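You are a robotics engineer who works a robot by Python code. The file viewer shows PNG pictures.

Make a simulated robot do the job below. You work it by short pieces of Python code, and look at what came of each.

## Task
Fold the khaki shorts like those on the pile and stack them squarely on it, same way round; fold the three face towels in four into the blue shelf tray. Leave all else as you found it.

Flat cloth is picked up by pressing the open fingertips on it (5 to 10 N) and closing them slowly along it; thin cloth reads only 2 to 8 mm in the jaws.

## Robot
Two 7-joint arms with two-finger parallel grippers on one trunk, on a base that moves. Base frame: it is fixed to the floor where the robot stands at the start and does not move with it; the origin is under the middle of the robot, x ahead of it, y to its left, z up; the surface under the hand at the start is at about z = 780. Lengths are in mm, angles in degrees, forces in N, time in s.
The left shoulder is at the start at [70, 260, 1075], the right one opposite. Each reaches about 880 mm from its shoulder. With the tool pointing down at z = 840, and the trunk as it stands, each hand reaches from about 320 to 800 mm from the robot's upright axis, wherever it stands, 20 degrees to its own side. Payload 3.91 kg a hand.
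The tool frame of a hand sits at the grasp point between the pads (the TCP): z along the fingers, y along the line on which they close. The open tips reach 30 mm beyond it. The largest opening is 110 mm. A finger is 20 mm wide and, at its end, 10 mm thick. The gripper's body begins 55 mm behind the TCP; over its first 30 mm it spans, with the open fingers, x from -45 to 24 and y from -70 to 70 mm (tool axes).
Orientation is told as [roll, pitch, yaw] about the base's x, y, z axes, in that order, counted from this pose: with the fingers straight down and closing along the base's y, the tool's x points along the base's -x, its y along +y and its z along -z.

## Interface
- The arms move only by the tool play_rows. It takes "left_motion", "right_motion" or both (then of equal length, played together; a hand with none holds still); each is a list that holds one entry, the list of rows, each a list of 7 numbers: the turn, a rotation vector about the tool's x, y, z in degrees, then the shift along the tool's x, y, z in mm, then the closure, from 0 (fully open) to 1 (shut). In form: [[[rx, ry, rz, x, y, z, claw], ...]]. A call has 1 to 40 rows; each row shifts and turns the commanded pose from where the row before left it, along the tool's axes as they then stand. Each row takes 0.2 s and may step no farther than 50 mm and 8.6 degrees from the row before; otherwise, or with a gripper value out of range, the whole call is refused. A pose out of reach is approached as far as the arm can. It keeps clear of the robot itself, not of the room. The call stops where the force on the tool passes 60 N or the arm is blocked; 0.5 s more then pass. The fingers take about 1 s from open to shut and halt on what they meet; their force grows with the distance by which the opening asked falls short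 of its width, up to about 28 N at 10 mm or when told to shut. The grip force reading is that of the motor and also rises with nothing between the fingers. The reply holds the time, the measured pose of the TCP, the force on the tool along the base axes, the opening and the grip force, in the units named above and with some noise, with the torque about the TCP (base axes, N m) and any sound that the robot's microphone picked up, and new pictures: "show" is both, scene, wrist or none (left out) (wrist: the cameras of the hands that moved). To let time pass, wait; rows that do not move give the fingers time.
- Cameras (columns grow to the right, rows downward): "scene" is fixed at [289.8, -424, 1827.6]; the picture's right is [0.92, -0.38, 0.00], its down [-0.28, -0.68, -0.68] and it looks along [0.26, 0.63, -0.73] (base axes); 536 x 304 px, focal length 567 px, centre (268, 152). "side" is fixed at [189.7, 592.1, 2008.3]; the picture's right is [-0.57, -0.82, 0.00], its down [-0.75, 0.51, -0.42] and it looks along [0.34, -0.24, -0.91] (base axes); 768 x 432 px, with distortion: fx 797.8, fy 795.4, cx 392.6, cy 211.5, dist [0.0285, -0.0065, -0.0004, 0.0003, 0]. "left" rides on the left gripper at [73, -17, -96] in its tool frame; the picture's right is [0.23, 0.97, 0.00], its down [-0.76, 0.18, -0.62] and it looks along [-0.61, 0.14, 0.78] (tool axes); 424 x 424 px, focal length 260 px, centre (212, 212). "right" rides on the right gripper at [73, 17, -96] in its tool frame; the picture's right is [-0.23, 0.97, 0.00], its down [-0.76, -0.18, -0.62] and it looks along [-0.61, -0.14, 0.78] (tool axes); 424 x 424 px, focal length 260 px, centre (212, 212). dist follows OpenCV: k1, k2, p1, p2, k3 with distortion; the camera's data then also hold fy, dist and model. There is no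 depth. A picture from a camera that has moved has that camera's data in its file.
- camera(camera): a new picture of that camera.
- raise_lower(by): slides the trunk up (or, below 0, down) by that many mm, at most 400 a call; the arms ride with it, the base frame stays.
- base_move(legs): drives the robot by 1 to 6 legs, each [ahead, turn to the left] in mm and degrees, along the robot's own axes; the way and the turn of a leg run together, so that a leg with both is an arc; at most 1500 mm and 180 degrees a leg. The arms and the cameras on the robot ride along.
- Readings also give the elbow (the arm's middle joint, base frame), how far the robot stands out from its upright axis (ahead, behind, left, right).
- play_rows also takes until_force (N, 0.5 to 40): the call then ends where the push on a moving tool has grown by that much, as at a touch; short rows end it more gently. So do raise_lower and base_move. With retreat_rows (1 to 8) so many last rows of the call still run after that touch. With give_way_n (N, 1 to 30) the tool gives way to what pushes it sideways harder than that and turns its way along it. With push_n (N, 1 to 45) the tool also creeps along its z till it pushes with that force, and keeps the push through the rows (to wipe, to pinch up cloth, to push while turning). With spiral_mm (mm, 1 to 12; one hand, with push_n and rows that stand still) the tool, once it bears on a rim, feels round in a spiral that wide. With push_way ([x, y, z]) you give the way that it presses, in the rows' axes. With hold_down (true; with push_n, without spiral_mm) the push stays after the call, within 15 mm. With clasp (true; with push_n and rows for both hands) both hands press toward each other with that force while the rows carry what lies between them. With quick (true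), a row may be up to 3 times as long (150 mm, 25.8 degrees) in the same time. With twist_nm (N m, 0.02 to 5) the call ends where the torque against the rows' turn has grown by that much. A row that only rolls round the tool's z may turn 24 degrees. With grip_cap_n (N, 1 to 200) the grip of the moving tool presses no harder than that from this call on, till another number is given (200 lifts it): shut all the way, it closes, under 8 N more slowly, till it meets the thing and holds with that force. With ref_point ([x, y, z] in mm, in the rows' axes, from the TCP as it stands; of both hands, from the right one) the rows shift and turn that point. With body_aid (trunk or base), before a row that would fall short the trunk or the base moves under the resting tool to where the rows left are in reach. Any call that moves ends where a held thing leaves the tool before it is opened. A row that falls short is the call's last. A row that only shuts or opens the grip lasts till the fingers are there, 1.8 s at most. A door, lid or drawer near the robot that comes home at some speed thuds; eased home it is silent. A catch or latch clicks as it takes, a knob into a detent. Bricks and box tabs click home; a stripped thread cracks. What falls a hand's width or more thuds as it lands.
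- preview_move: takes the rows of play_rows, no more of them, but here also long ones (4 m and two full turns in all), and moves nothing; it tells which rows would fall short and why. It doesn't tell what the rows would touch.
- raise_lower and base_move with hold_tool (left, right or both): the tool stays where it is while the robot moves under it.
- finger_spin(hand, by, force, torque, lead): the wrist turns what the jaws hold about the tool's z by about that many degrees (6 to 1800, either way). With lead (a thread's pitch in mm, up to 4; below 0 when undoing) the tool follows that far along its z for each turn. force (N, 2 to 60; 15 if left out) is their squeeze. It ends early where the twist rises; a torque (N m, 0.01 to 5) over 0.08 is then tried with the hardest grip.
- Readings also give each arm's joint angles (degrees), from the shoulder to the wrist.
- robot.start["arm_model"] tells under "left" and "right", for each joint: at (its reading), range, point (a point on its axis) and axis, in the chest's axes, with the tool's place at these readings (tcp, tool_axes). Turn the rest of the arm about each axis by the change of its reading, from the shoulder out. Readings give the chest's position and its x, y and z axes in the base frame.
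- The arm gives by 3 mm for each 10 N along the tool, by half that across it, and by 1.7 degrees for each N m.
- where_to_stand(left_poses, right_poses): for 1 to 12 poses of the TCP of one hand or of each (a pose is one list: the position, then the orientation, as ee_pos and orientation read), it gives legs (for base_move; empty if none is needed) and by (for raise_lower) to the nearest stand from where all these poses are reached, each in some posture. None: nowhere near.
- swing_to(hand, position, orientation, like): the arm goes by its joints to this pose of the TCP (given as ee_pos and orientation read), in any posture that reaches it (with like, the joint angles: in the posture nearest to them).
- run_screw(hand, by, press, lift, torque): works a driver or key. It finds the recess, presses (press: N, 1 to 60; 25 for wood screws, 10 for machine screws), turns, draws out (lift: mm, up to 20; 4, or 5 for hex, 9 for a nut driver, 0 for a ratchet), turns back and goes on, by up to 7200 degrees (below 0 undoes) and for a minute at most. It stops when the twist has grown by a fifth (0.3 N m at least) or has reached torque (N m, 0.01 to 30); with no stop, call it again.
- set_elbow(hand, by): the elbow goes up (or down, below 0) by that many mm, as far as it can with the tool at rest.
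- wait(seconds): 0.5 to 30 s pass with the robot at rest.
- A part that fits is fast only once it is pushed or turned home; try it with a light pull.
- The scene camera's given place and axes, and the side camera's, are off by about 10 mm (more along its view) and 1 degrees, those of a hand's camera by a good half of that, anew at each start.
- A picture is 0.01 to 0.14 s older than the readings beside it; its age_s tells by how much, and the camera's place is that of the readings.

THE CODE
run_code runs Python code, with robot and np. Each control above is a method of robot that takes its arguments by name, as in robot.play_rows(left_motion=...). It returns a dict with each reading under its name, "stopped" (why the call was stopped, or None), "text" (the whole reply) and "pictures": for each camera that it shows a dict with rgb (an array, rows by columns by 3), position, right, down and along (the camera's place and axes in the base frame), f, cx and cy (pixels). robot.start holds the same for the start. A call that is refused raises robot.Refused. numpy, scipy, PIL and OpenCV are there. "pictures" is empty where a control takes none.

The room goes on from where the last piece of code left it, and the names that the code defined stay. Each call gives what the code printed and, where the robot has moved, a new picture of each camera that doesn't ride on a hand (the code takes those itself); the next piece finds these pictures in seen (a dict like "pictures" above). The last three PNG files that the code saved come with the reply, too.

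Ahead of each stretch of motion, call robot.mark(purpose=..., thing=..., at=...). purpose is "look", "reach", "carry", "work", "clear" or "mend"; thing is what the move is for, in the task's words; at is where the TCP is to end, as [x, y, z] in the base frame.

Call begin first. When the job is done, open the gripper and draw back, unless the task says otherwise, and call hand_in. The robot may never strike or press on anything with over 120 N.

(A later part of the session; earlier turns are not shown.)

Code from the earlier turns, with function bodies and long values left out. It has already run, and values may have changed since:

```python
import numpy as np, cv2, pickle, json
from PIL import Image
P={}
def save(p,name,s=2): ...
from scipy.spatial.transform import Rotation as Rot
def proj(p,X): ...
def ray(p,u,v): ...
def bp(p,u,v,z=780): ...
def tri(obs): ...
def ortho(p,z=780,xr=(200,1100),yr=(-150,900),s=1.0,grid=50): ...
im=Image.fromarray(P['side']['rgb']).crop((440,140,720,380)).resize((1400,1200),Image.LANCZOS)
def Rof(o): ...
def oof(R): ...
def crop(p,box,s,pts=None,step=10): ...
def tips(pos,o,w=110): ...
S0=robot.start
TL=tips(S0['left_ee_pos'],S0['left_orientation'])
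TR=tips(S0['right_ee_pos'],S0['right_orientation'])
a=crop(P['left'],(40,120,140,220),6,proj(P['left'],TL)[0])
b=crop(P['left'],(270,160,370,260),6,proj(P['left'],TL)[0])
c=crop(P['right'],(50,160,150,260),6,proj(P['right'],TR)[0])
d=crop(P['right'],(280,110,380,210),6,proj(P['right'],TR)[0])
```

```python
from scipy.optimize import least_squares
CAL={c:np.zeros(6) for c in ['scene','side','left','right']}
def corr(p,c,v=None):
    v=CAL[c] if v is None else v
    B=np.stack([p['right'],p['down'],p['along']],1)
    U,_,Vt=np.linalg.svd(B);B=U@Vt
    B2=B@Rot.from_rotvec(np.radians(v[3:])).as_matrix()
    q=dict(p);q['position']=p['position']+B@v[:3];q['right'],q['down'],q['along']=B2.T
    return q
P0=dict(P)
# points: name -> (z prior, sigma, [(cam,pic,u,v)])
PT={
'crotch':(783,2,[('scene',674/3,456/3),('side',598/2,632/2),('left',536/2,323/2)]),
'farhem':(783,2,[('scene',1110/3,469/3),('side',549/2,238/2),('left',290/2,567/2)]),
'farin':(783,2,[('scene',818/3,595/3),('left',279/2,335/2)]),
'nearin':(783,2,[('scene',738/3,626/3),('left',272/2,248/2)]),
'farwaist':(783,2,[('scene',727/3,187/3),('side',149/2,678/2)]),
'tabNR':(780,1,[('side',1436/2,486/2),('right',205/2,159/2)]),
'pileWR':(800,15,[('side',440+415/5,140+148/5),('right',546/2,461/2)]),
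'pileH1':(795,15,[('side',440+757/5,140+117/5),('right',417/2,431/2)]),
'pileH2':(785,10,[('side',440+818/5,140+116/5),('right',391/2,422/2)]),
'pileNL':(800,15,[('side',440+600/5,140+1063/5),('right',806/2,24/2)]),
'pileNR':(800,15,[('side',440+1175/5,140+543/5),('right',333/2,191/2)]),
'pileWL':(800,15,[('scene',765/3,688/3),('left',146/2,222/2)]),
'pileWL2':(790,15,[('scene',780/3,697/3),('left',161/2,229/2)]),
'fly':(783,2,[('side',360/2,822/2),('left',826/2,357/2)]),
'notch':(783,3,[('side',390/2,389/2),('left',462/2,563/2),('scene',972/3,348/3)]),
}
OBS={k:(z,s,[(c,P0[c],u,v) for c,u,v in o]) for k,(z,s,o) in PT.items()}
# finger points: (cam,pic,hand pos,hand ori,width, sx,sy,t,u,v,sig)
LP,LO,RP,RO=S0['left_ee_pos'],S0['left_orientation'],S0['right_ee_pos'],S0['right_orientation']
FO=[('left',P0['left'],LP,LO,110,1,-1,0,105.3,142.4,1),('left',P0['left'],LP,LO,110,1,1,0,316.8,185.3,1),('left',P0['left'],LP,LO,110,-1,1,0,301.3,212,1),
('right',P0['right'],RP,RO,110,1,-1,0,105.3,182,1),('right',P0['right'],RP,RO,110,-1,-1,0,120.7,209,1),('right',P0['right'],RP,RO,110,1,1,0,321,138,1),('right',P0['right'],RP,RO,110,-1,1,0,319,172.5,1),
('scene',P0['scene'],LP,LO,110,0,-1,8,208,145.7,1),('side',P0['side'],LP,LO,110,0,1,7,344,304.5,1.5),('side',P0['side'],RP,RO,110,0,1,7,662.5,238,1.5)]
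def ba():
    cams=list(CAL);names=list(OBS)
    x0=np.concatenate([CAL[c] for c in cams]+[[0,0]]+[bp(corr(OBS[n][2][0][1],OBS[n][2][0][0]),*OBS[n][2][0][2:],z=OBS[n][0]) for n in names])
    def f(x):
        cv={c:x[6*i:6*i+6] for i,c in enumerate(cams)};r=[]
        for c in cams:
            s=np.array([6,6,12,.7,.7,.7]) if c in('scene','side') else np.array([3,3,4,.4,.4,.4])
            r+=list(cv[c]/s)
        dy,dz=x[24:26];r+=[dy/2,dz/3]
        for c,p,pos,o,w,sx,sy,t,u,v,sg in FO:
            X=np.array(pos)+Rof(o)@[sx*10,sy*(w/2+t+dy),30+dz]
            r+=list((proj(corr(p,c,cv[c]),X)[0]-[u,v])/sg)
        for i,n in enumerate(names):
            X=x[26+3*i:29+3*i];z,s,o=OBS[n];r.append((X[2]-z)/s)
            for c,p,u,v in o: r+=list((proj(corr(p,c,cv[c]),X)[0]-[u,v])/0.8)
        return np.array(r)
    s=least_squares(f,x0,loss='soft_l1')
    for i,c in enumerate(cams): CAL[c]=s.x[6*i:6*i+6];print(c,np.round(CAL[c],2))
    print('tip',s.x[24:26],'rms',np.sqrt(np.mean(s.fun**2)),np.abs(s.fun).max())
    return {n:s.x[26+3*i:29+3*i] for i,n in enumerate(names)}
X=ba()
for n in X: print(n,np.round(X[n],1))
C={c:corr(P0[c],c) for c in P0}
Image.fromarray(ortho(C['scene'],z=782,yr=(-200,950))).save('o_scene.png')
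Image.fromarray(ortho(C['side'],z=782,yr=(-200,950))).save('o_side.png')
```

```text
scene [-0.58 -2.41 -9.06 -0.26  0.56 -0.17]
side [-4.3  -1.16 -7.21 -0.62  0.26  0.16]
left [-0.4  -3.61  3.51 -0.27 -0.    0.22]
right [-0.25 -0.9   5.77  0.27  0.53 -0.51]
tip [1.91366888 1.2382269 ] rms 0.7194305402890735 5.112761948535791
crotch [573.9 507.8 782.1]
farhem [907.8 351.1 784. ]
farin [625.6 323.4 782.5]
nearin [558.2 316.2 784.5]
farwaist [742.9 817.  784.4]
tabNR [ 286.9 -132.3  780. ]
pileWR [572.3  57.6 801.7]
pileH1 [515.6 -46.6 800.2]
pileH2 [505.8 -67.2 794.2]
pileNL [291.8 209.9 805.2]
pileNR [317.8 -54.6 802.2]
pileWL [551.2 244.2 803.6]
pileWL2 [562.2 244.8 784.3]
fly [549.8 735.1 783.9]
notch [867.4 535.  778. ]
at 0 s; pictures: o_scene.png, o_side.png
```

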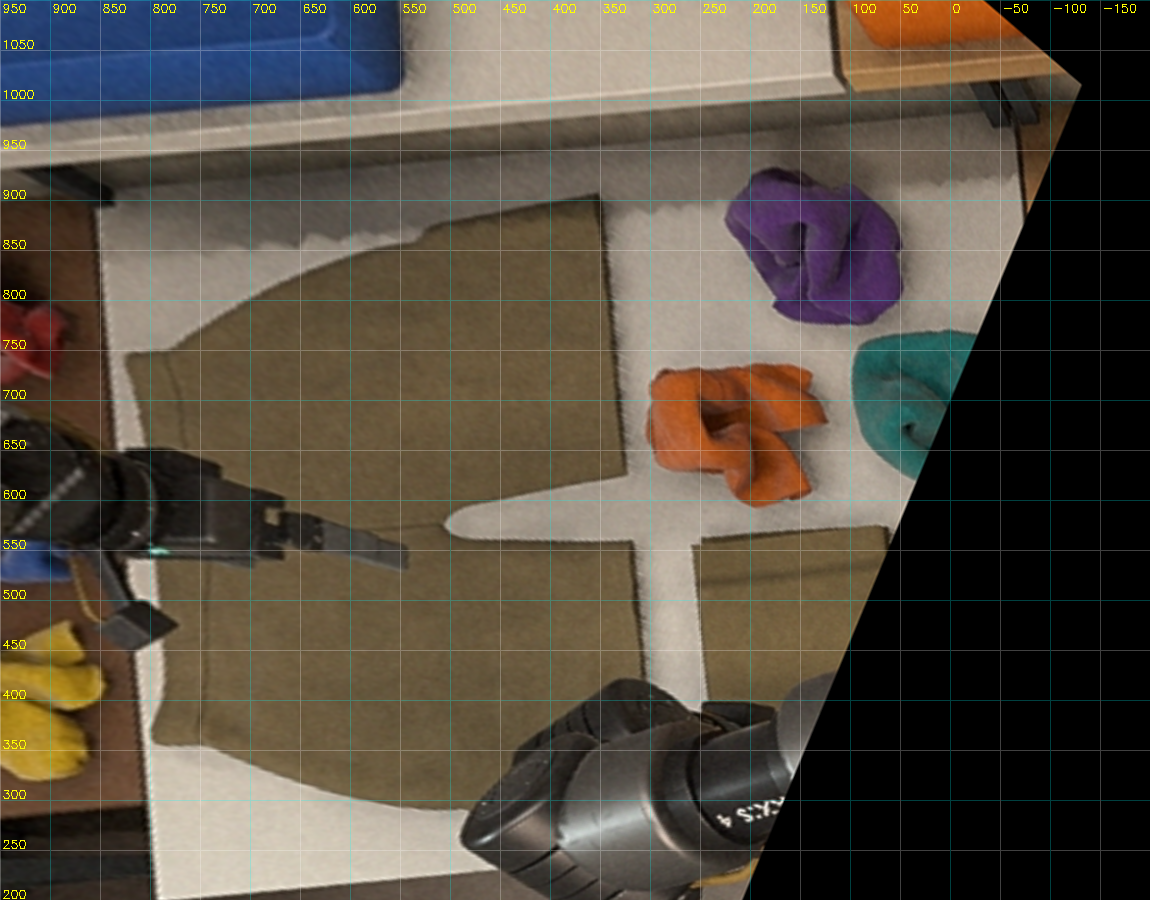

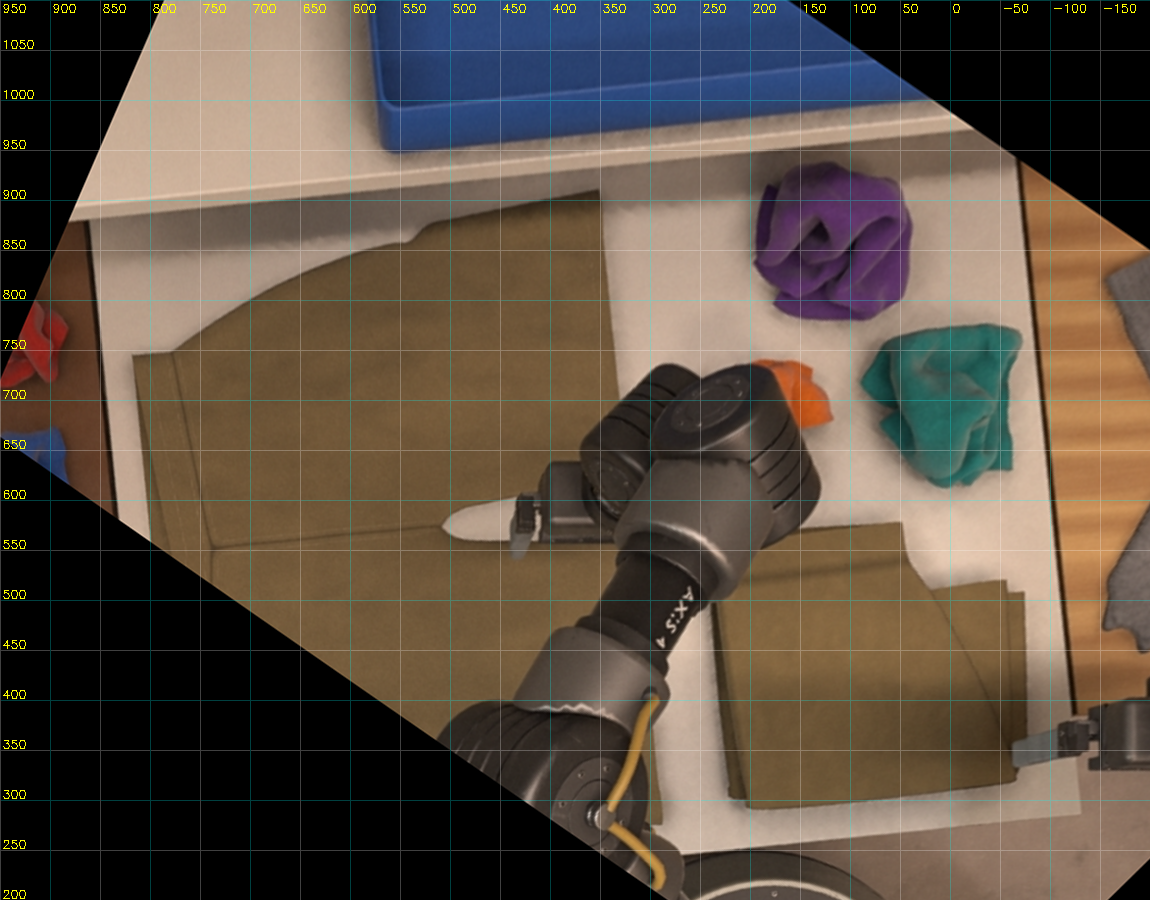

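```python
sc,sd=C['scene'],C['side']
print(sc['position'],sd['position'])
NL=bp(sc,167/3,354/3,780);NR=X['tabNR'];print('table NL',NL,'NR',NR,np.degrees(np.arctan2(*(NL-NR)[:2])))
print('far L',bp(sc,860/3,138/3,780),'far R',bp(sc,1500/3,853/3,780))
for z in [1080,1110,1130,1150,1170,1200]:
    a=bp(sc,1398/3,637/3,z);b=bp(sc,800/3,5/3,z);c=bp(sd,0,572/2,z);d=bp(sd,830/2,0,z)
    n=np.array([np.cos(np.radians(5.2)),np.sin(np.radians(5.2)),0]);t=np.array([-n[1],n[0],0])
    print(z,[ (round(q@n),round(q@t)) for q in (a,b,c,d)], 'table right end',round(NR@t),'near',round(NR@n))
a=crop(P0['scene'],(240,0,536,230),4,step=20);Image.fromarray(a).save('a.png')
a=crop(P0['side'],(0,0,460,300),3,step=20);Image.fromarray(a).save('b.png')
```

```text
[ 287.56874678 -427.84740149 1835.87149481] [ 190.51559972  596.7577782  2015.33431637]
table NL [199.90894174 796.09887558 780.        ] NR [ 286.89902211 -132.33259553  779.96496931] -5.352743650540407
far L [900.46866694 851.69006162 780.        ] far R [978.10806392 -65.97619806 780.        ]
1080 [(809, -112), (811, 595), (793, 740), (801, 66)] table right end -158 near 274
1110 [(787, -126), (788, 553), (775, 735), (783, 82)] table right end -158 near 274
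1130 [(772, -135), (774, 526), (764, 731), (771, 93)] table right end -158 near 274
1150 [(757, -144), (759, 498), (752, 728), (759, 104)] table right end -158 near 274
1170 [(742, -153), (744, 470), (740, 725), (747, 115)] table right end -158 near 274
1200 [(720, -166), (721, 429), (723, 719), (729, 131)] table right end -158 near 274
at 0 s; pictures: a.png, b.png
```

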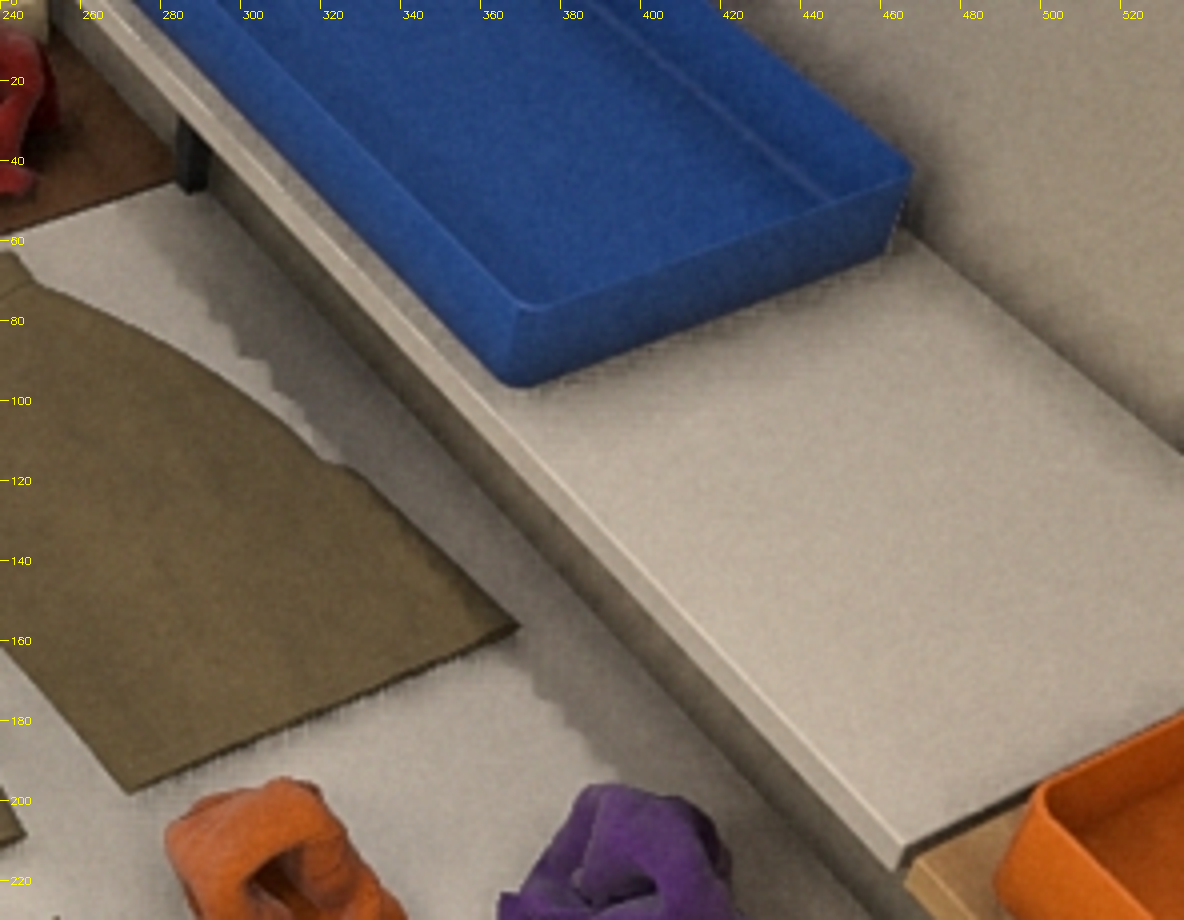

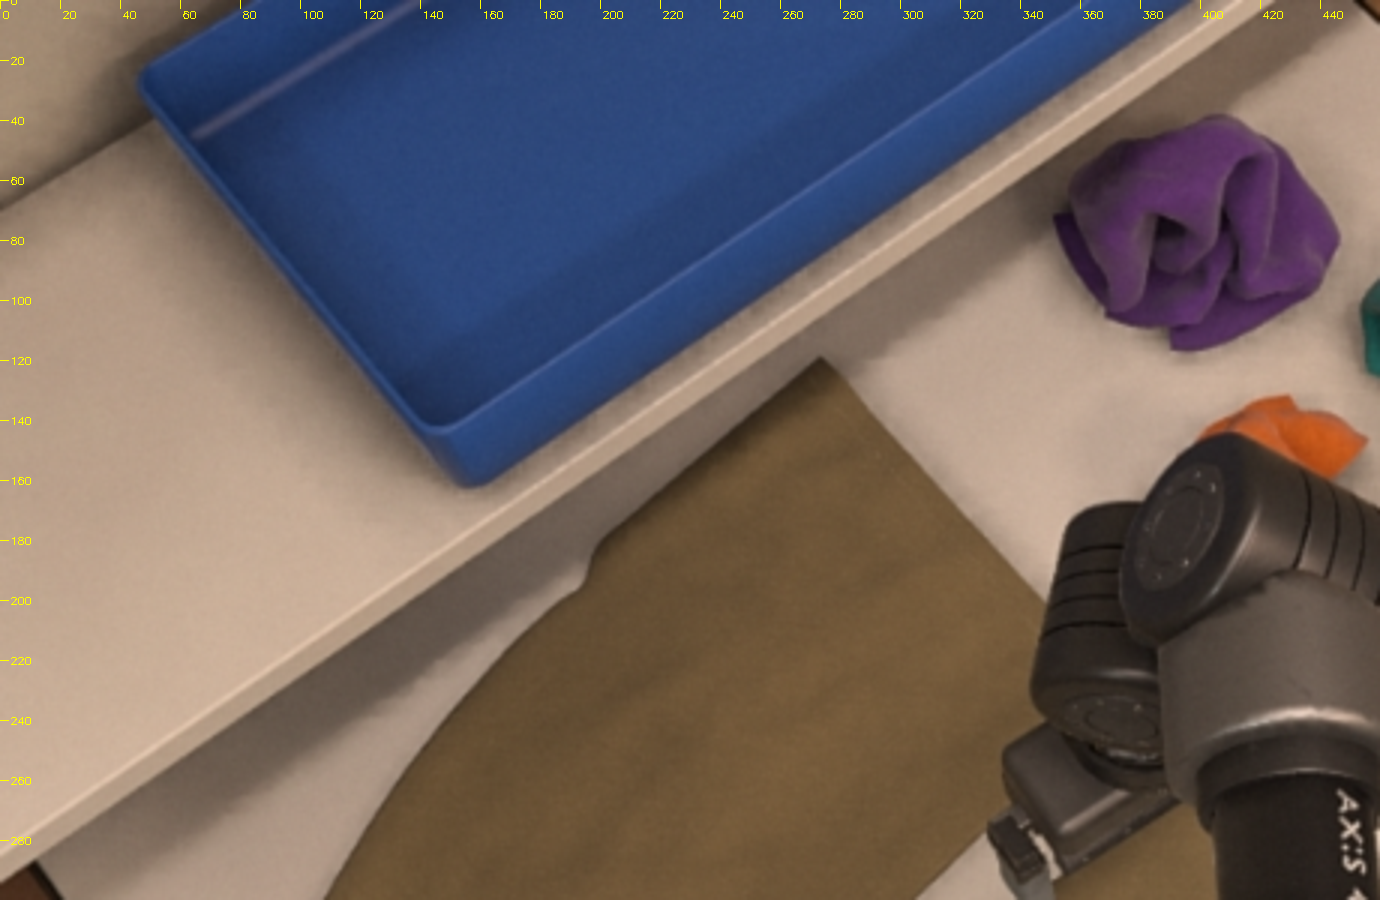

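```python
TH=5.3
RT=Rot.from_euler('z',TH,degrees=True).as_matrix()
def T(p): return np.asarray(p,float)@RT      # base -> table
def B(p): return np.asarray(p,float)@RT.T    # table -> base
np.set_printoptions(suppress=True,precision=1,linewidth=160)
zs=1178
print('tray bottom FR',T(bp(sc,369,97,zs)),'BR',T(bp(sc,463,62,zs)),'FL',T(bp(sd,157,163,zs)))
for h in (40,50,60,70): print(h,'top FR',T(bp(sc,370.5,77,zs+h)),'BR',T(bp(sc,469,42,zs+h)),'FL',T(bp(sd,145,144,zs+h)),'BL',T(bp(sd,44,27,zs+h)))
print('shelf back',T(bp(sc,536,114,zs)),T(bp(sd,0,70,zs)))
for n in X: print(n,T(X[n]))
print('near waist',T(bp(sc,342/3,304/3,783)),'near hem',T(bp(sd,1044/2,785/2,783)))
def orthoT(p,z=782,ur=(230,1000),tr=(-200,820),s=1.2,grid=50):
    q=dict(p)
    for k in('position','right','down','along'): q[k]=T(p[k])
    return ortho(q,z,ur,tr,s,grid)
Image.fromarray(orthoT(sc)).save('a.png');Image.fromarray(orthoT(sd)).save('b.png')
# arm model
AM=S0['arm_model']
def fk(side,q):
    m=AM[side];M=np.eye(4);pts=[];axs=[]
    for i in range(7):
        a=np.array(m['axis'][i]);a=a/np.linalg.norm(a);p=np.array(m['point'][i])
        pts.append(M[:3,:3]@p+M[:3,3]);axs.append(M[:3,:3]@a)
        R=Rot.from_rotvec(a*np.radians(q[i]-m['at'][i])).as_matrix()
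        A=np.eye(4);A[:3,:3]=R;A[:3,3]=p-R@p;M=M@A
    return M[:3,:3]@np.array(m['tcp'])+M[:3,3],M[:3,:3]@np.array(m['tool_axes']).T,np.array(pts),np.array(axs)
for side in AM:
    t,R,pts,ax=fk(side,[0,0,0,0,0,0,0]);print(side,t,'\n',R,'\n',pts,'\n',np.round(ax,2))
```

```text
tray bottom FR [ 756.   112.9 1178. ] BR [ 967.6  112.  1178. ] FL [ 755.7  506.9 1178. ]
40 top FR [ 756.6  119.1 1218. ] BR [ 972.8  117.4 1218. ] FL [ 760.4  507.2 1218. ] BL [ 974.6  512.1 1218. ]
50 top FR [ 748.4  109.9 1228. ] BR [ 961.1  108.2 1228. ] FL [ 753.9  508.1 1228. ] BL [ 965.4  512.9 1228. ]
60 top FR [ 740.1  100.6 1238. ] BR [ 949.3   99.  1238. ] FL [ 747.5  509.  1238. ] BL [ 956.3  513.7 1238. ]
70 top FR [ 731.9   91.4 1248. ] BR [ 937.6   89.7 1248. ] FL [ 741.   509.9 1248. ] BL [ 947.1  514.5 1248. ]
shelf back [ 982.2  -53.9 1178. ] [ 988.4  583.5 1178. ]
crotch [618.4 452.7 782.1]
farhem [936.4 265.7 784. ]
farin [652.8 264.3 782.5]
nearin [585.  263.3 784.5]
farwaist [815.2 744.8 784.4]
tabNR [ 273.4 -158.3  780. ]
pileWR [575.2   4.5 801.7]
pileH1 [509.1 -94.1 800.2]
pileH2 [ 497.4 -113.7  794.2]
pileNL [309.9 182.1 805.2]
pileNR [311.4 -83.7 802.2]
pileWL [571.4 192.3 803.6]
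pileWL2 [582.4 191.8 784.3]
fly [615.4 681.2 783.9]
notch [913.1 452.6 778. ]
near waist [429.9 762.6 783. ] near hem [303. 264. 783.]
left [  69.8  260.2 -878. ] 
 [[-1. -0.  0.]
 [-0.  1.  0.]
 [-0.  0. -1.]] 
 [[  69.8  187.6    0.1]
 [  69.8  260.     0.1]
 [  69.8  260.  -113.5]
 [ 100.8  260.  -378.3]
 [  69.8  260.2 -610.4]
 [  69.8  260.2 -688. ]
 [  69.8  260.2 -743. ]] 
 [[ 0. -1. -0.]
 [ 1.  0.  0.]
 [-0. -0.  1.]
 [ 0. -1. -0.]
 [ 1.  0.  0.]
 [ 0. -1. -0.]
 [-0. -0.  1.]]
right [  70.1 -260.  -878.1] 
 [[-1. -0.  0.]
 [-0.  1.  0.]
 [-0.  0. -1.]] 
 [[  69.8 -188.     0. ]
 [  69.8 -260.3   -0. ]
 [  69.9 -260.4 -113.6]
 [ 101.  -260.2 -378.5]
 [  70.1 -260.2 -610.5]
 [  70.1 -260.2 -688.1]
 [  70.1 -260.1 -743.1]] 
 [[ 0. -1. -0.]
 [-1. -0. -0.]
 [ 0.  0. -1.]
 [ 0. -1. -0.]
 [-1. -0. -0.]
 [ 0. -1. -0.]
 [ 0.  0. -1.]]
at 0 s; pictures: a.png, b.png
```

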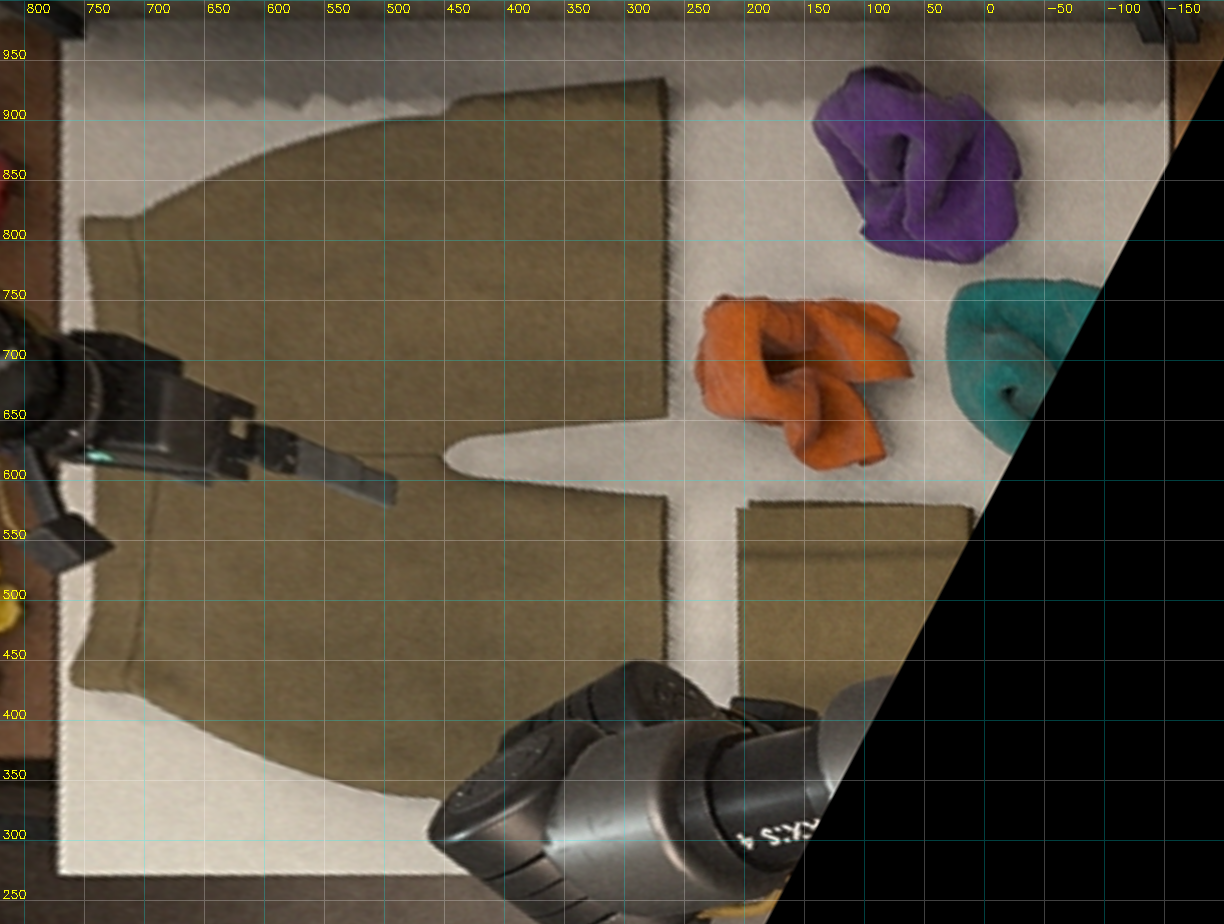

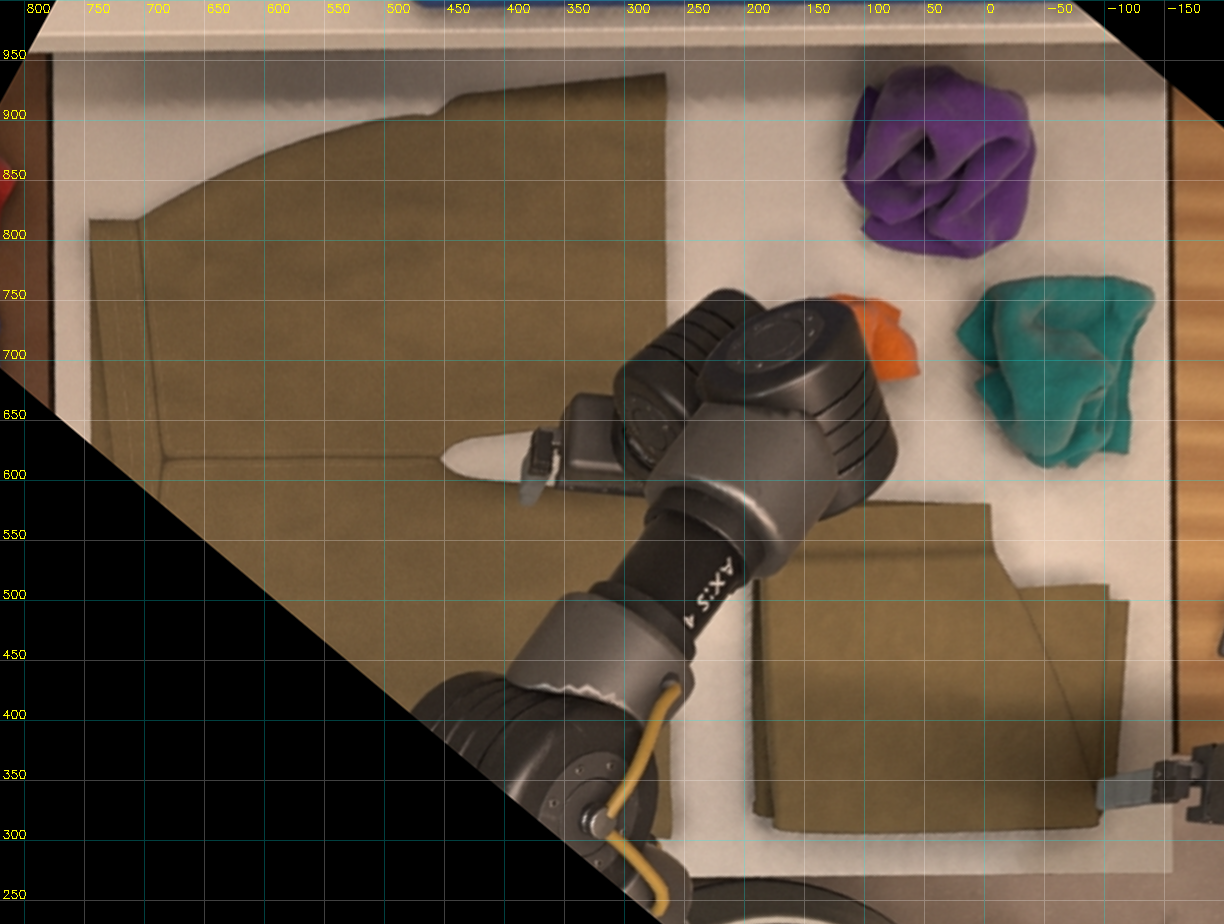

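```python
a=crop(P0['scene'],(0,190,120,304),6,step=10);b=crop(P0['side'],(648,318,768,432),6,step=10)
Image.fromarray(np.hstack([a,b])).save('a.png')
print(tri([(sc,35,297),(sd,757,350)]))
for z in (200,250,300,350): print(z,[bp(sd,u,v,z) for u,v in [(552,400),(580,365),(625,351),(670,355),(715,380)]])
def pose(pT,o): return list(map(float,B(pT)))+[o[0],o[1],o[2]+TH]
for tilt in (0,-20,-35):
    r=robot.where_to_stand(left_poses=[pose([795,725,810],[0,0,0]),pose([445,725,815],[0,0,0])],right_poses=[pose([915,285,810],[0,tilt,0]),pose([325,285,815],[0,0,0])])
    print(tilt,r['text'])
print(Rof([0,-20,0]))
```

```text
(array([ 135.6,   91.7, 1057.3]), [array([ 1.1, -0.4]), array([1.1, 0.9])])
200 [array([267.1, 101.1, 200. ]), array([292.4,  -2.4, 200. ]), array([ 258.8, -108.9,  200. ]), array([ 193.4, -187.6,  200. ]), array([  93.4, -231.6,  200. ])]
250 [array([265. , 114.7, 250. ]), array([289.6,  14.1, 250. ]), array([256.9, -89.4, 250. ]), array([ 193.3, -166. ,  250. ]), array([  96. , -208.8,  250. ])]
300 [array([262.9, 128.4, 300. ]), array([286.8,  30.6, 300. ]), array([255., -70., 300.]), array([ 193.2, -144.4,  300. ]), array([  98.7, -186. ,  300. ])]
350 [array([260.8, 142. , 350. ]), array([284. ,  47.1, 350. ]), array([253.1, -50.6, 350. ]), array([ 193.1, -122.7,  350. ]), array([ 101.4, -163.2,  350. ])]
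0 legs: [[0.0, 63.4], [503.1, 0.0], [0.0, -48.4]]
by: 200.0
-20 legs: [[0.0, 63.4], [503.1, 0.0], [0.0, -48.4]]
by: 200.0
-35 legs: [[0.0, 63.4], [503.1, 0.0], [0.0, -48.4]]
by: 200.0
[[-0.9  0.   0.3]
 [ 0.   1.   0. ]
 [-0.3  0.  -0.9]]
at 0 s; pictures: scene, side, a.png
```

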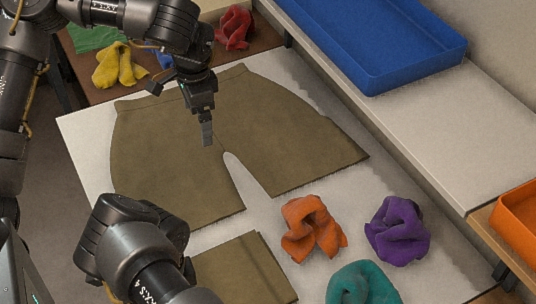

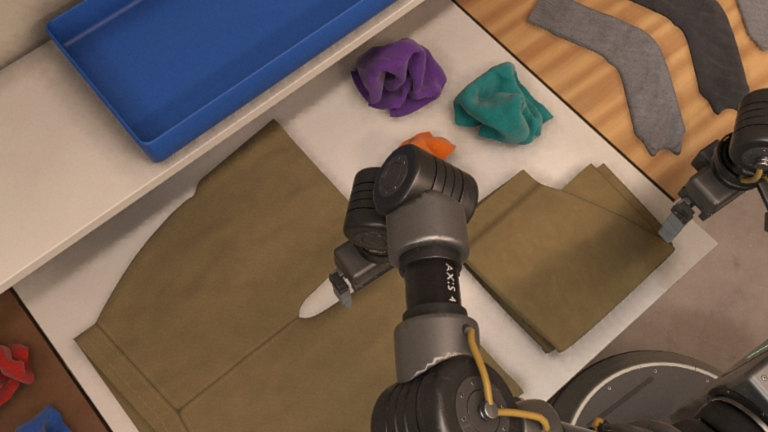

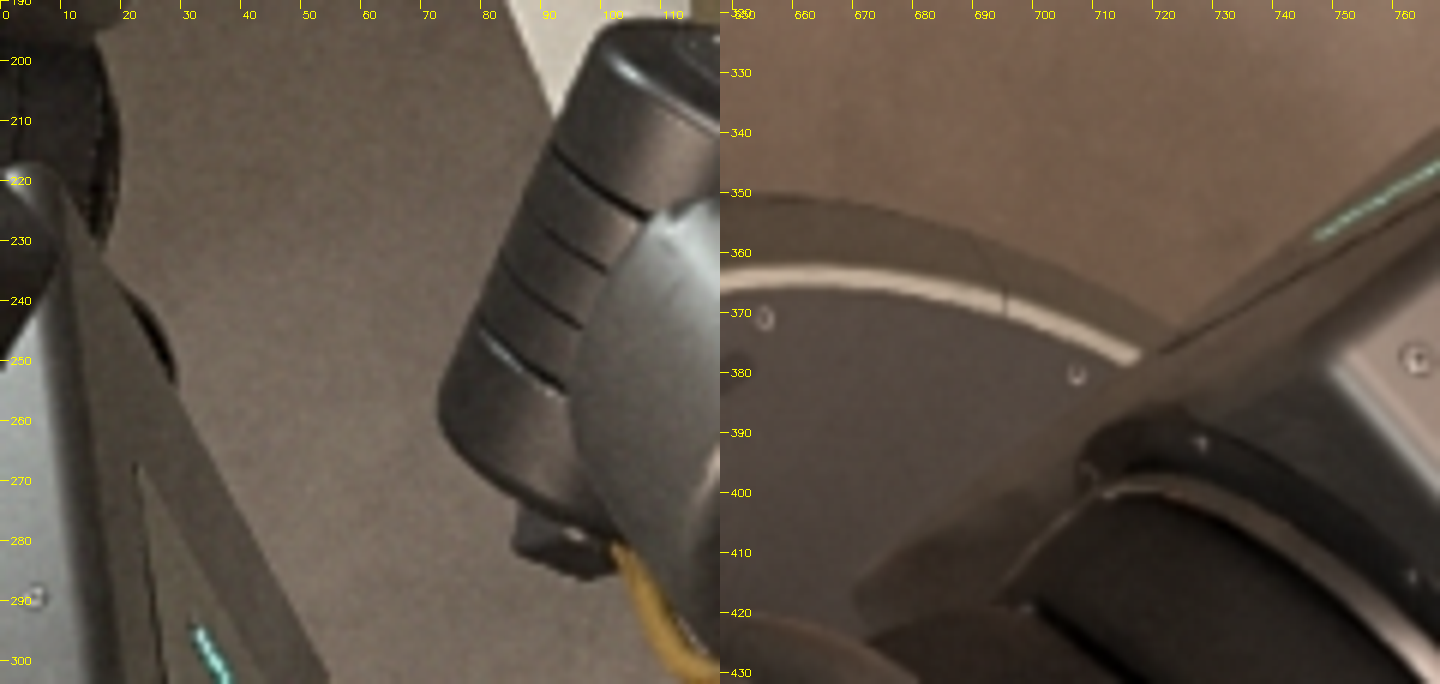

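```python
for (u,v) in [(28.5,253),(55,304),(17,232),(5,218)]:
    d=ray(sc,u,v)
    print((u,v),[ (sc['position']+d*(x-sc['position'][0])/d[0]).round() for x in (110,135,150)])
for (u,v) in [(671,420),(700,392),(725,372),(768,339)]:
    d=ray(sd,u,v)
    print('side',(u,v),[ (sd['position']+d*(x-sd['position'][0])/d[0]).round() for x in (110,135,150)])
print('foot',T(bp(C['right'],356/2,88/2,0)),T(bp(C['right'],368/2,84/2,0)),T(bp(C['right'],344/2,100/2,0)))
Image.fromarray(np.hstack([crop(P0['right'],(90,0,260,100),5,step=20),crop(P0['scene'],(20,20,120,120),5,step=20)])).save('a.png')
r=robot.preview_move(left_motion=[[[0,0,0,-250,0,200,0]]]);print(r['text']);print(r.keys())
```

```text
(28.5, 253) [array([110., 273., 931.]), array([ 135.,  174., 1058.]), array([ 150.,  115., 1135.])]
(55, 304) [array([110., 263., 753.]), array([135., 165., 905.]), array([150., 107., 997.])]
(17, 232) [array([110., 273., 999.]), array([ 135.,  174., 1116.]), array([ 150.,  115., 1187.])]
(5, 218) [array([ 110.,  250., 1070.]), array([ 135.,  155., 1178.]), array([ 150.,   97., 1242.])]
side (671, 420) [array([110.,  81., 648.]), array([ 135.,  241., 1073.]), array([ 150.,  337., 1327.])]
side (700, 392) [array([110., -46., 522.]), array([135., 153., 985.]), array([ 150.,  273., 1264.])]
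side (725, 372) [array([ 110., -119.,  503.]), array([135., 103., 973.]), array([ 150.,  236., 1254.])]
side (768, 339) [array([ 110., -232.,  505.]), array([135.,  26., 974.]), array([ 150.,  180., 1256.])]
foot [ 309.4 -155.9   -0. ] [ 310.3 -132.4    0. ] [ 320.1 -184.6    0. ]
left hand would fall short: row 1 (row 1: joint 3 at its end (1 is at the shoulder); short by 59.0 mm and 0.0 degrees; another posture of the arm reaches the last pose; with body_aid the robot looks for a place from which the rows are in reach)
dict_keys(['stopped', 'text', 'left hand would fall short', 'pictures'])
at 0 s; pictures: scene, side, a.png
```

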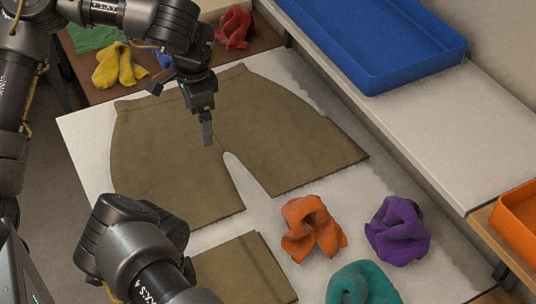

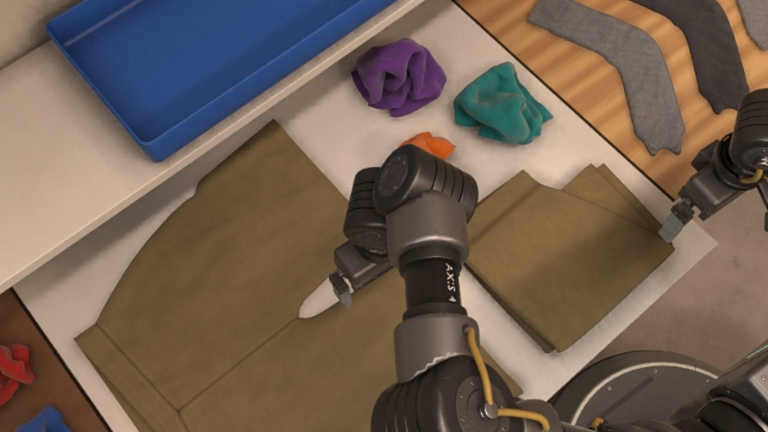

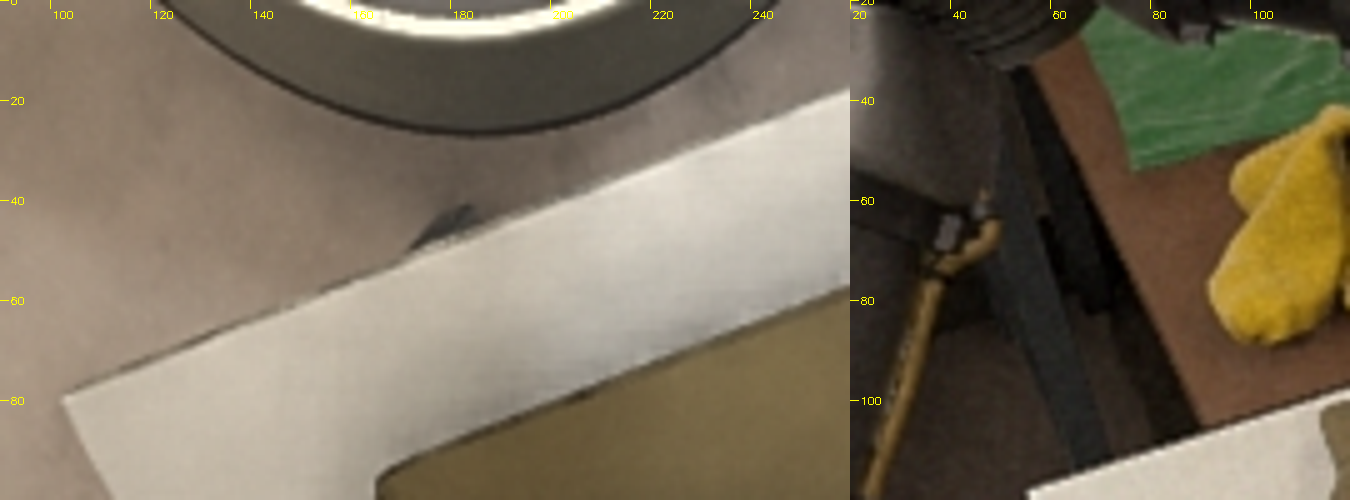

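```python
LIM=np.array(AM['left']['range'])
def _rot(a,t):
    c,s=np.cos(t),np.sin(t);x,y,z=a;K=np.array([[0,-z,y],[z,0,-x],[-y,x,0]]);return np.eye(3)+s*K+(1-c)*K@K
ZM={}
for side in AM:
    t,R,pts,ax=fk(side,[0]*7);ZM[side]=(t,R,pts,ax)
def fk2(side,q):
    t0,R0,p0,a0=ZM[side];R=np.eye(3);t=np.zeros(3);P_=np.zeros((7,3));A_=np.zeros((7,3))
    for i in range(7):
        P_[i]=R@p0[i]+t;A_[i]=R@a0[i]
        Ri=_rot(a0[i],np.radians(q[i]));t=t+R@(p0[i]-Ri@p0[i]);R=R@Ri
    return R@t0+t,R@R0,P_,A_
def ik(side,pos,R,q0,it=60,null=0.0):
    q=np.array(q0,float);mid=LIM.mean(1);half=(LIM[:,1]-LIM[:,0])/2
    for k in range(it):
        t,Rc,P_,A_=fk2(side,q)
        e=np.concatenate([pos-t,300*Rot.from_matrix(R@Rc.T).as_rotvec()])
        if np.linalg.norm(e)<0.3 and (null==0 or k>4): break
        J=np.vstack([np.cross(A_,t-P_).T,300*A_.T])
        n=np.linalg.norm(e); ee=e*min(1,80/max(n,1e-9))
        W=np.ones(7)
        for _ in range(3):
            Jw=J*W;Ji=Jw.T@np.linalg.inv(Jw@Jw.T+25*np.eye(6));dq=W*(Ji@ee)
            if null and k<it-10:
                g=-((q-mid)/half)**7*null;dq=dq+W*((np.eye(7)-Ji@Jw)@g)
            qn=q+np.degrees(dq);bad=((qn<LIM[:,0])|(qn>LIM[:,1]))&(W>0)&((q<=LIM[:,0]+1e-6)|(q>=LIM[:,1]-1e-6))
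            if not bad.any():break
            W[bad]=0
        q=np.clip(qn,LIM[:,0],LIM[:,1])
    t,Rc,P_,A_=fk2(side,q)
    return q,np.linalg.norm(np.concatenate([pos-t,300*Rot.from_matrix(R@Rc.T).as_rotvec()])),P_
def RofT(o): return Rof(o)   # orientation in table axes
def to_chest(stand,pT,R):
    u0,t0,h,z=stand;Rz=Rot.from_euler('z',h,degrees=True).as_matrix()
    return Rz.T@(np.array(pT,float)-[u0,t0,z]),Rz.T@R,Rz
rng=np.random.default_rng(0)
def enum(side,stand,pT,o,n=40):
    p,R,Rz=to_chest(stand,pT,Rof(o) if np.size(o)==3 else o);out=[]
    for i in range(n):
        q,e,P_=ik(side,p,R,rng.uniform(LIM[:,0],LIM[:,1]),it=50)
        if e<1: out.append((q,P_@Rz.T+[stand[0],stand[1],stand[3]]))
    out.sort(key=lambda a:a[1][3,2]);return out
def show(side,stand,pT,o,n=40,k=6):
    out=enum(side,stand,pT,o,n);print(side,stand,pT,o,len(out))
    for i in sorted(set(np.linspace(0,len(out)-1,k).round().astype(int))) if out else []:
        q,P_=out[i];print('   q',q.round(),'elbow',P_[3].round(),'w1',P_[4].round())
import time;t0=time.time()
st=(100,490,0,1075)
show('right',st,[918,290,810],[0,-30,0]);show('left',st,[795,720,810],[0,-5,0])
show('right',st,[620,290,1050],[0,-10,0]);show('left',st,[620,720,960],[0,-5,0])
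st=(100,490,0,1300)
show('right',st,[320,290,815],[0,0,0]);show('left',st,[440,720,815],[0,0,0])
print(time.time()-t0)
```

```text
right (100, 490, 0, 1075) [918, 290, 810] [0, -30, 0] 13
   q [ 66.   2. -14.  37. -30. -70.  39.] elbow [528. 223. 950.] w1 [761. 244. 970.]
   q [ 72.   5. -26.  29. -44. -59.  57.] elbow [539. 214. 985.] w1 [772. 234. 991.]
   q [ 83. -11.  49.   6.  52. -30. -62.] elbow [ 546.  277. 1052.] w1 [ 773.  324. 1023.]
   q [ 84.  -0. -57.   6. -52. -30.  75.] elbow [ 548.  257. 1054.] w1 [ 781.  252. 1027.]
   q [  94.    1. -135.   30.  -42.   19.  139.] elbow [ 549.  246. 1078.] w1 [ 770.  307. 1029.]
   q [  97.  -12.  147.   38.   28.   24. -143.] elbow [ 544.  292. 1095.] w1 [ 766.  271. 1023.]
left (100, 490, 0, 1075) [795, 720, 810] [0, -5, 0] 16
   q [  54.   -2.   -1.   65.   -2. -114.    4.] elbow [493. 734. 876.] w1 [711. 725. 962.]
   q [  54.   -1.   -6.   65.    9. -114.   -4.] elbow [494. 739. 877.] w1 [711. 715. 962.]
   q [  54.   -0.  -10.   64.   18. -114.  -10.] elbow [495. 743. 880.] w1 [712. 708. 961.]
   q [  93.  -17.  103.   40.   80.    9. -114.] elbow [ 541.  671. 1090.] w1 [ 767.  731. 1075.]
   q [  97.   11. -115.   45.  -73.   18.  127.] elbow [ 546.  794. 1107.] w1 [ 758.  701. 1071.]
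   q [ 107.  -13.  147.   59.   45.   36. -145.] elbow [ 534.  682. 1158.] w1 [ 736.  746. 1059.]
right (100, 490, 0, 1075) [620, 290, 1050] [0, -10, 0] 2
   q [ 129.   27. -104.  104.  -84.   25.  165.] elbow [ 446.   86. 1292.] w1 [ 543.  298. 1301.]
   q [ 141.   23. -125.  106.  -64.   32.  169.] elbow [ 408.  108. 1345.] w1 [ 536.  297. 1295.]
left (100, 490, 0, 1075) [620, 720, 960] [0, -5, 0] 4
   q [ 118.   32. -103.  107.  -84.   18.  163.] elbow [ 472.  924. 1225.] w1 [ 574.  713. 1221.]
   q [ 118.   32. -103.  107.  -84.   18.  163.] elbow [ 472.  924. 1225.] w1 [ 574.  713. 1221.]
   q [ 118.   32. -103.  107.  -83.   18.  164.] elbow [ 471.  924. 1227.] w1 [ 574.  713. 1221.]
   q [ 127.   29. -118.  108.  -70.   22.  166.] elbow [ 454.  911. 1269.] w1 [ 569.  713. 1218.]
right (100, 490, 0, 1300) [320, 290, 815] [0, 0, 0] 12
   q [ -14.   26.  -45.  133.   28. -106.   23.] elbow [104.  81. 957.] w1 [251. 261. 984.]
   q [ -10.   30.  -52.  133.   35. -106.   23.] elbow [128.  63. 961.] w1 [251. 261. 984.]
   q [ -26.  -23.   17.  133.  -48. -106.   21.] elbow [ 41. 369. 971.] w1 [250. 264. 984.]
   q [  21.   37.  -99.  133.   75. -106.   24.] elbow [279.  28. 997.] w1 [252. 260. 984.]
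   q [  28.   35. -111.  133.   84. -106.   24.] elbow [ 316.   36. 1008.] w1 [252. 260. 984.]
   q [  59.   23. -118.  133.  -82.  -48. -156.] elbow [ 469.  105. 1102.] w1 [ 373.  313. 1057.]
left (100, 490, 0, 1300) [440, 720, 815] [0, 0, 0] 11
   q [  -9.   -4.    1.  120.  -12. -111.    9.] elbow [141. 721. 923.] w1 [369. 732. 977.]
   q [  -4.  -22.   26.  119.  -49. -113.   18.] elbow [173. 623. 942.] w1 [372. 742. 974.]
   q [  -4.  -22.   26.  119.  -50. -114.   19.] elbow [175. 620. 943.] w1 [373. 743. 974.]
   q [ 53.  37. -88. 117. -84. -36. 168.] elbow [ 425.  953. 1106.] w1 [ 485.  730. 1068.]
   q [ 53.  37. -89. 117. -83. -36. 168.] elbow [ 427.  953. 1108.] w1 [ 484.  730. 1068.]
   q [  66.   35. -110.  118.  -68.  -33.  170.] elbow [ 465.  943. 1159.] w1 [ 481.  727. 1070.]
2.1255552768707275
at 0 s; pictures: none, as the robot has not moved
```

```python
LAST={}
def upd(r):
    for k,v in r.items():
        if k not in('pictures','text'): LAST[k]=v
    return r
upd(S0)
def brief(r):
    upd(r)
    s=f"t={r.get('time_s')} stop={r.get('stopped')}"
    for h in('left','right'):
        if h+'_ee_pos' in r:
            o=oof(RT.T@Rof(r[h+'_orientation']))
            s+=f"\n {h}: T{T(r[h+'_ee_pos'])} o{o} F{np.array(r[h+'_wrist_force'])} w={r[h+'_width']} g={r[h+'_grasp_force']} q={np.round(r[h+'_joint angles'])} el={T(r[h+'_elbow']).round()}"
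    if 'robot x, y, heading' in r:
        x,y,h=r['robot x, y, heading'];s+=f"\n base T{T([x,y,0])[:2]} h={h-TH:.1f} chest z={r['chest position'][2]}"
    known=('time_s','left_','right_','trunk travel','robot x','stands out','chest ')
    ex=[l for l in r['text'].split('\n') if not l.startswith(known)]
    if ex: s+='\n EXTRA: '+' | '.join(ex)
    print(s);return r
def cam(c):
    p=robot.camera(camera=c)['pictures'][c];RAW[c]=p;return corr(p,c)
RAW={}
robot.mark(purpose='reach',thing='khaki shorts',at=list(map(float,B([918,290,810]))))
r=brief(robot.base_move(legs=[[0,90]]))
pl,pr=cam('left'),cam('right')
save(np.hstack([pl['rgb'],pr['rgb']]),'hands.png',1.8)
```

```text
t=4.2 stop=None
 left: T[-351.9  526.7 1037.7] o[ 0.   0.  84.2] F[ 0.  -0.1 -0.1] w=110.0 g=0.1 q=[ 146.   41. -139.  100.  -78.   37.  135.] el=[-465.  305. 1310.]
 right: T[  30.   315.9 1051.8] o[ 0.   0.  84.2] F[0.2 0.  0.4] w=110.0 g=0.0 q=[ 135.    3.  -86.  119.  -69.   41. -144.] el=[ 282.  311. 1343.]
 base T[ 6.8 -1.3] h=84.0 chest z=1074.7
at 4 s; pictures: scene, side, hands.png
```

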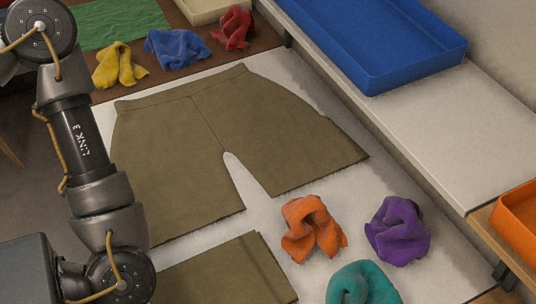

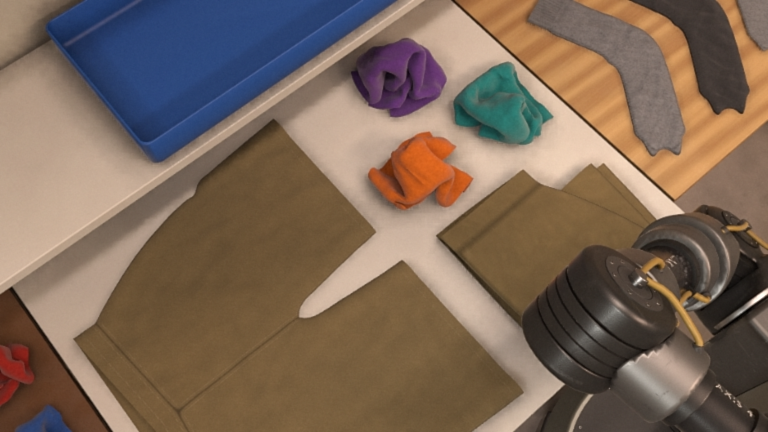

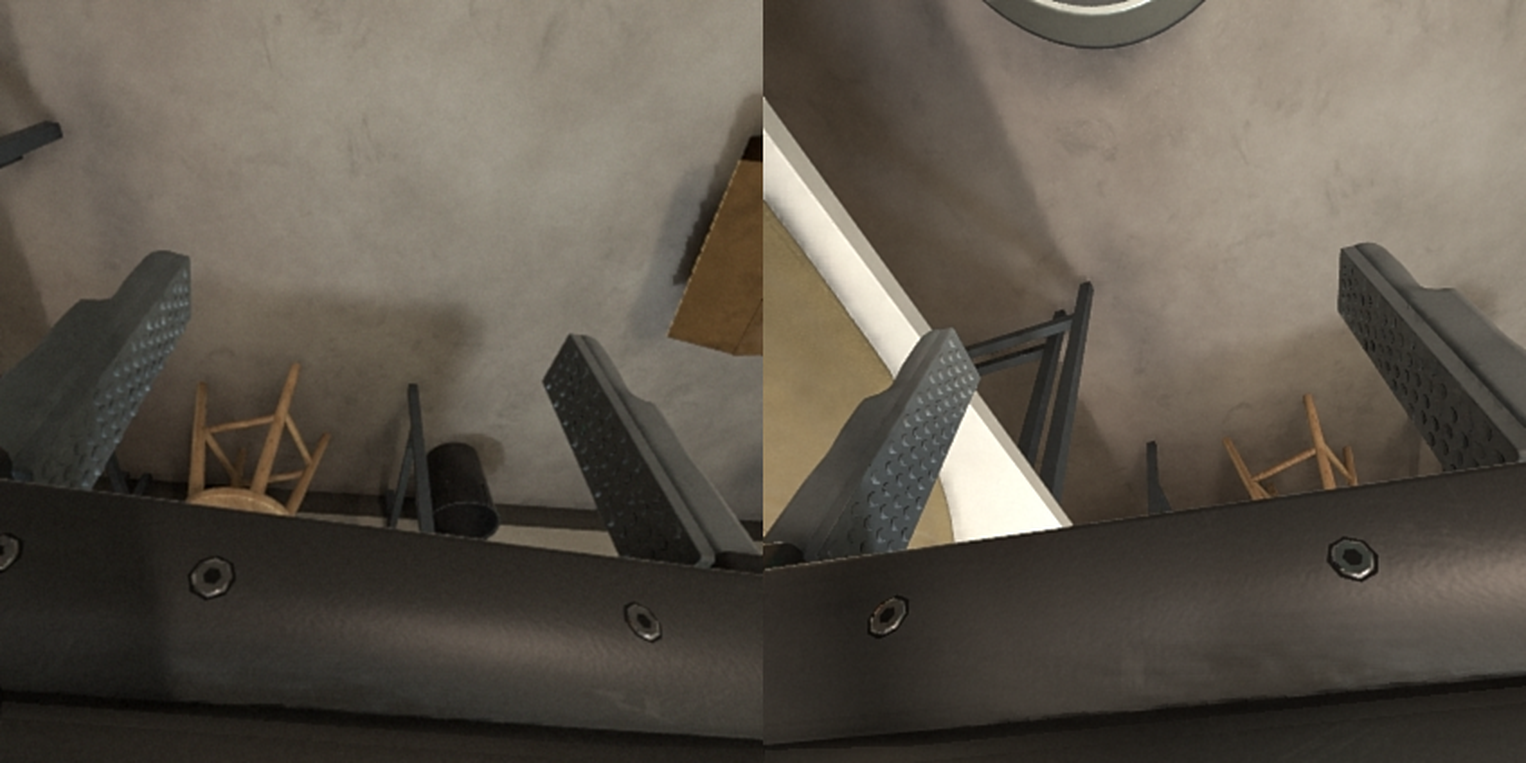

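```python
f=1/1.8
print('table leg',T(bp(pr,(1088-763.2)*f,282*f,0)),T(bp(pl,55*f,122*f,0)))
print('stool',T(bp(pl,296*f,364*f,0)),T(bp(pl,203*f,382*f,0)),T(bp(pr,(1308-763.2)*f,396*f,0)))
print('desk leg',T(bp(pl,413*f,384*f,0)),'box',T(bp(pl,690*f,260*f,0)),T(bp(pl,750*f,140*f,0)),T(bp(pl,668*f,338*f,400)))
START1={c:corr(seen[c],c) for c in seen};RAW1=dict(seen)
Image.fromarray(orthoT(START1['scene'])).save('a.png');Image.fromarray(orthoT(START1['side'])).save('b.png')
Image.fromarray(crop(seen['side'],(340,20,600,260),5,step=20)).save('c.png')
```

```text
table leg [321.5 735.2   0. ] [321.  729.8   0. ]
stool [-195.6 1315.8    0. ] [  89.  1420.1    0. ] [-192.6 1323.7    0. ]
desk leg [-557.5 1350.1    0. ] box [-1196.7   859.1     0. ] [-1178.2   579.7     0. ] [-935.6  865.3  400. ]
at 4 s; pictures: a.png, b.png, c.png
```

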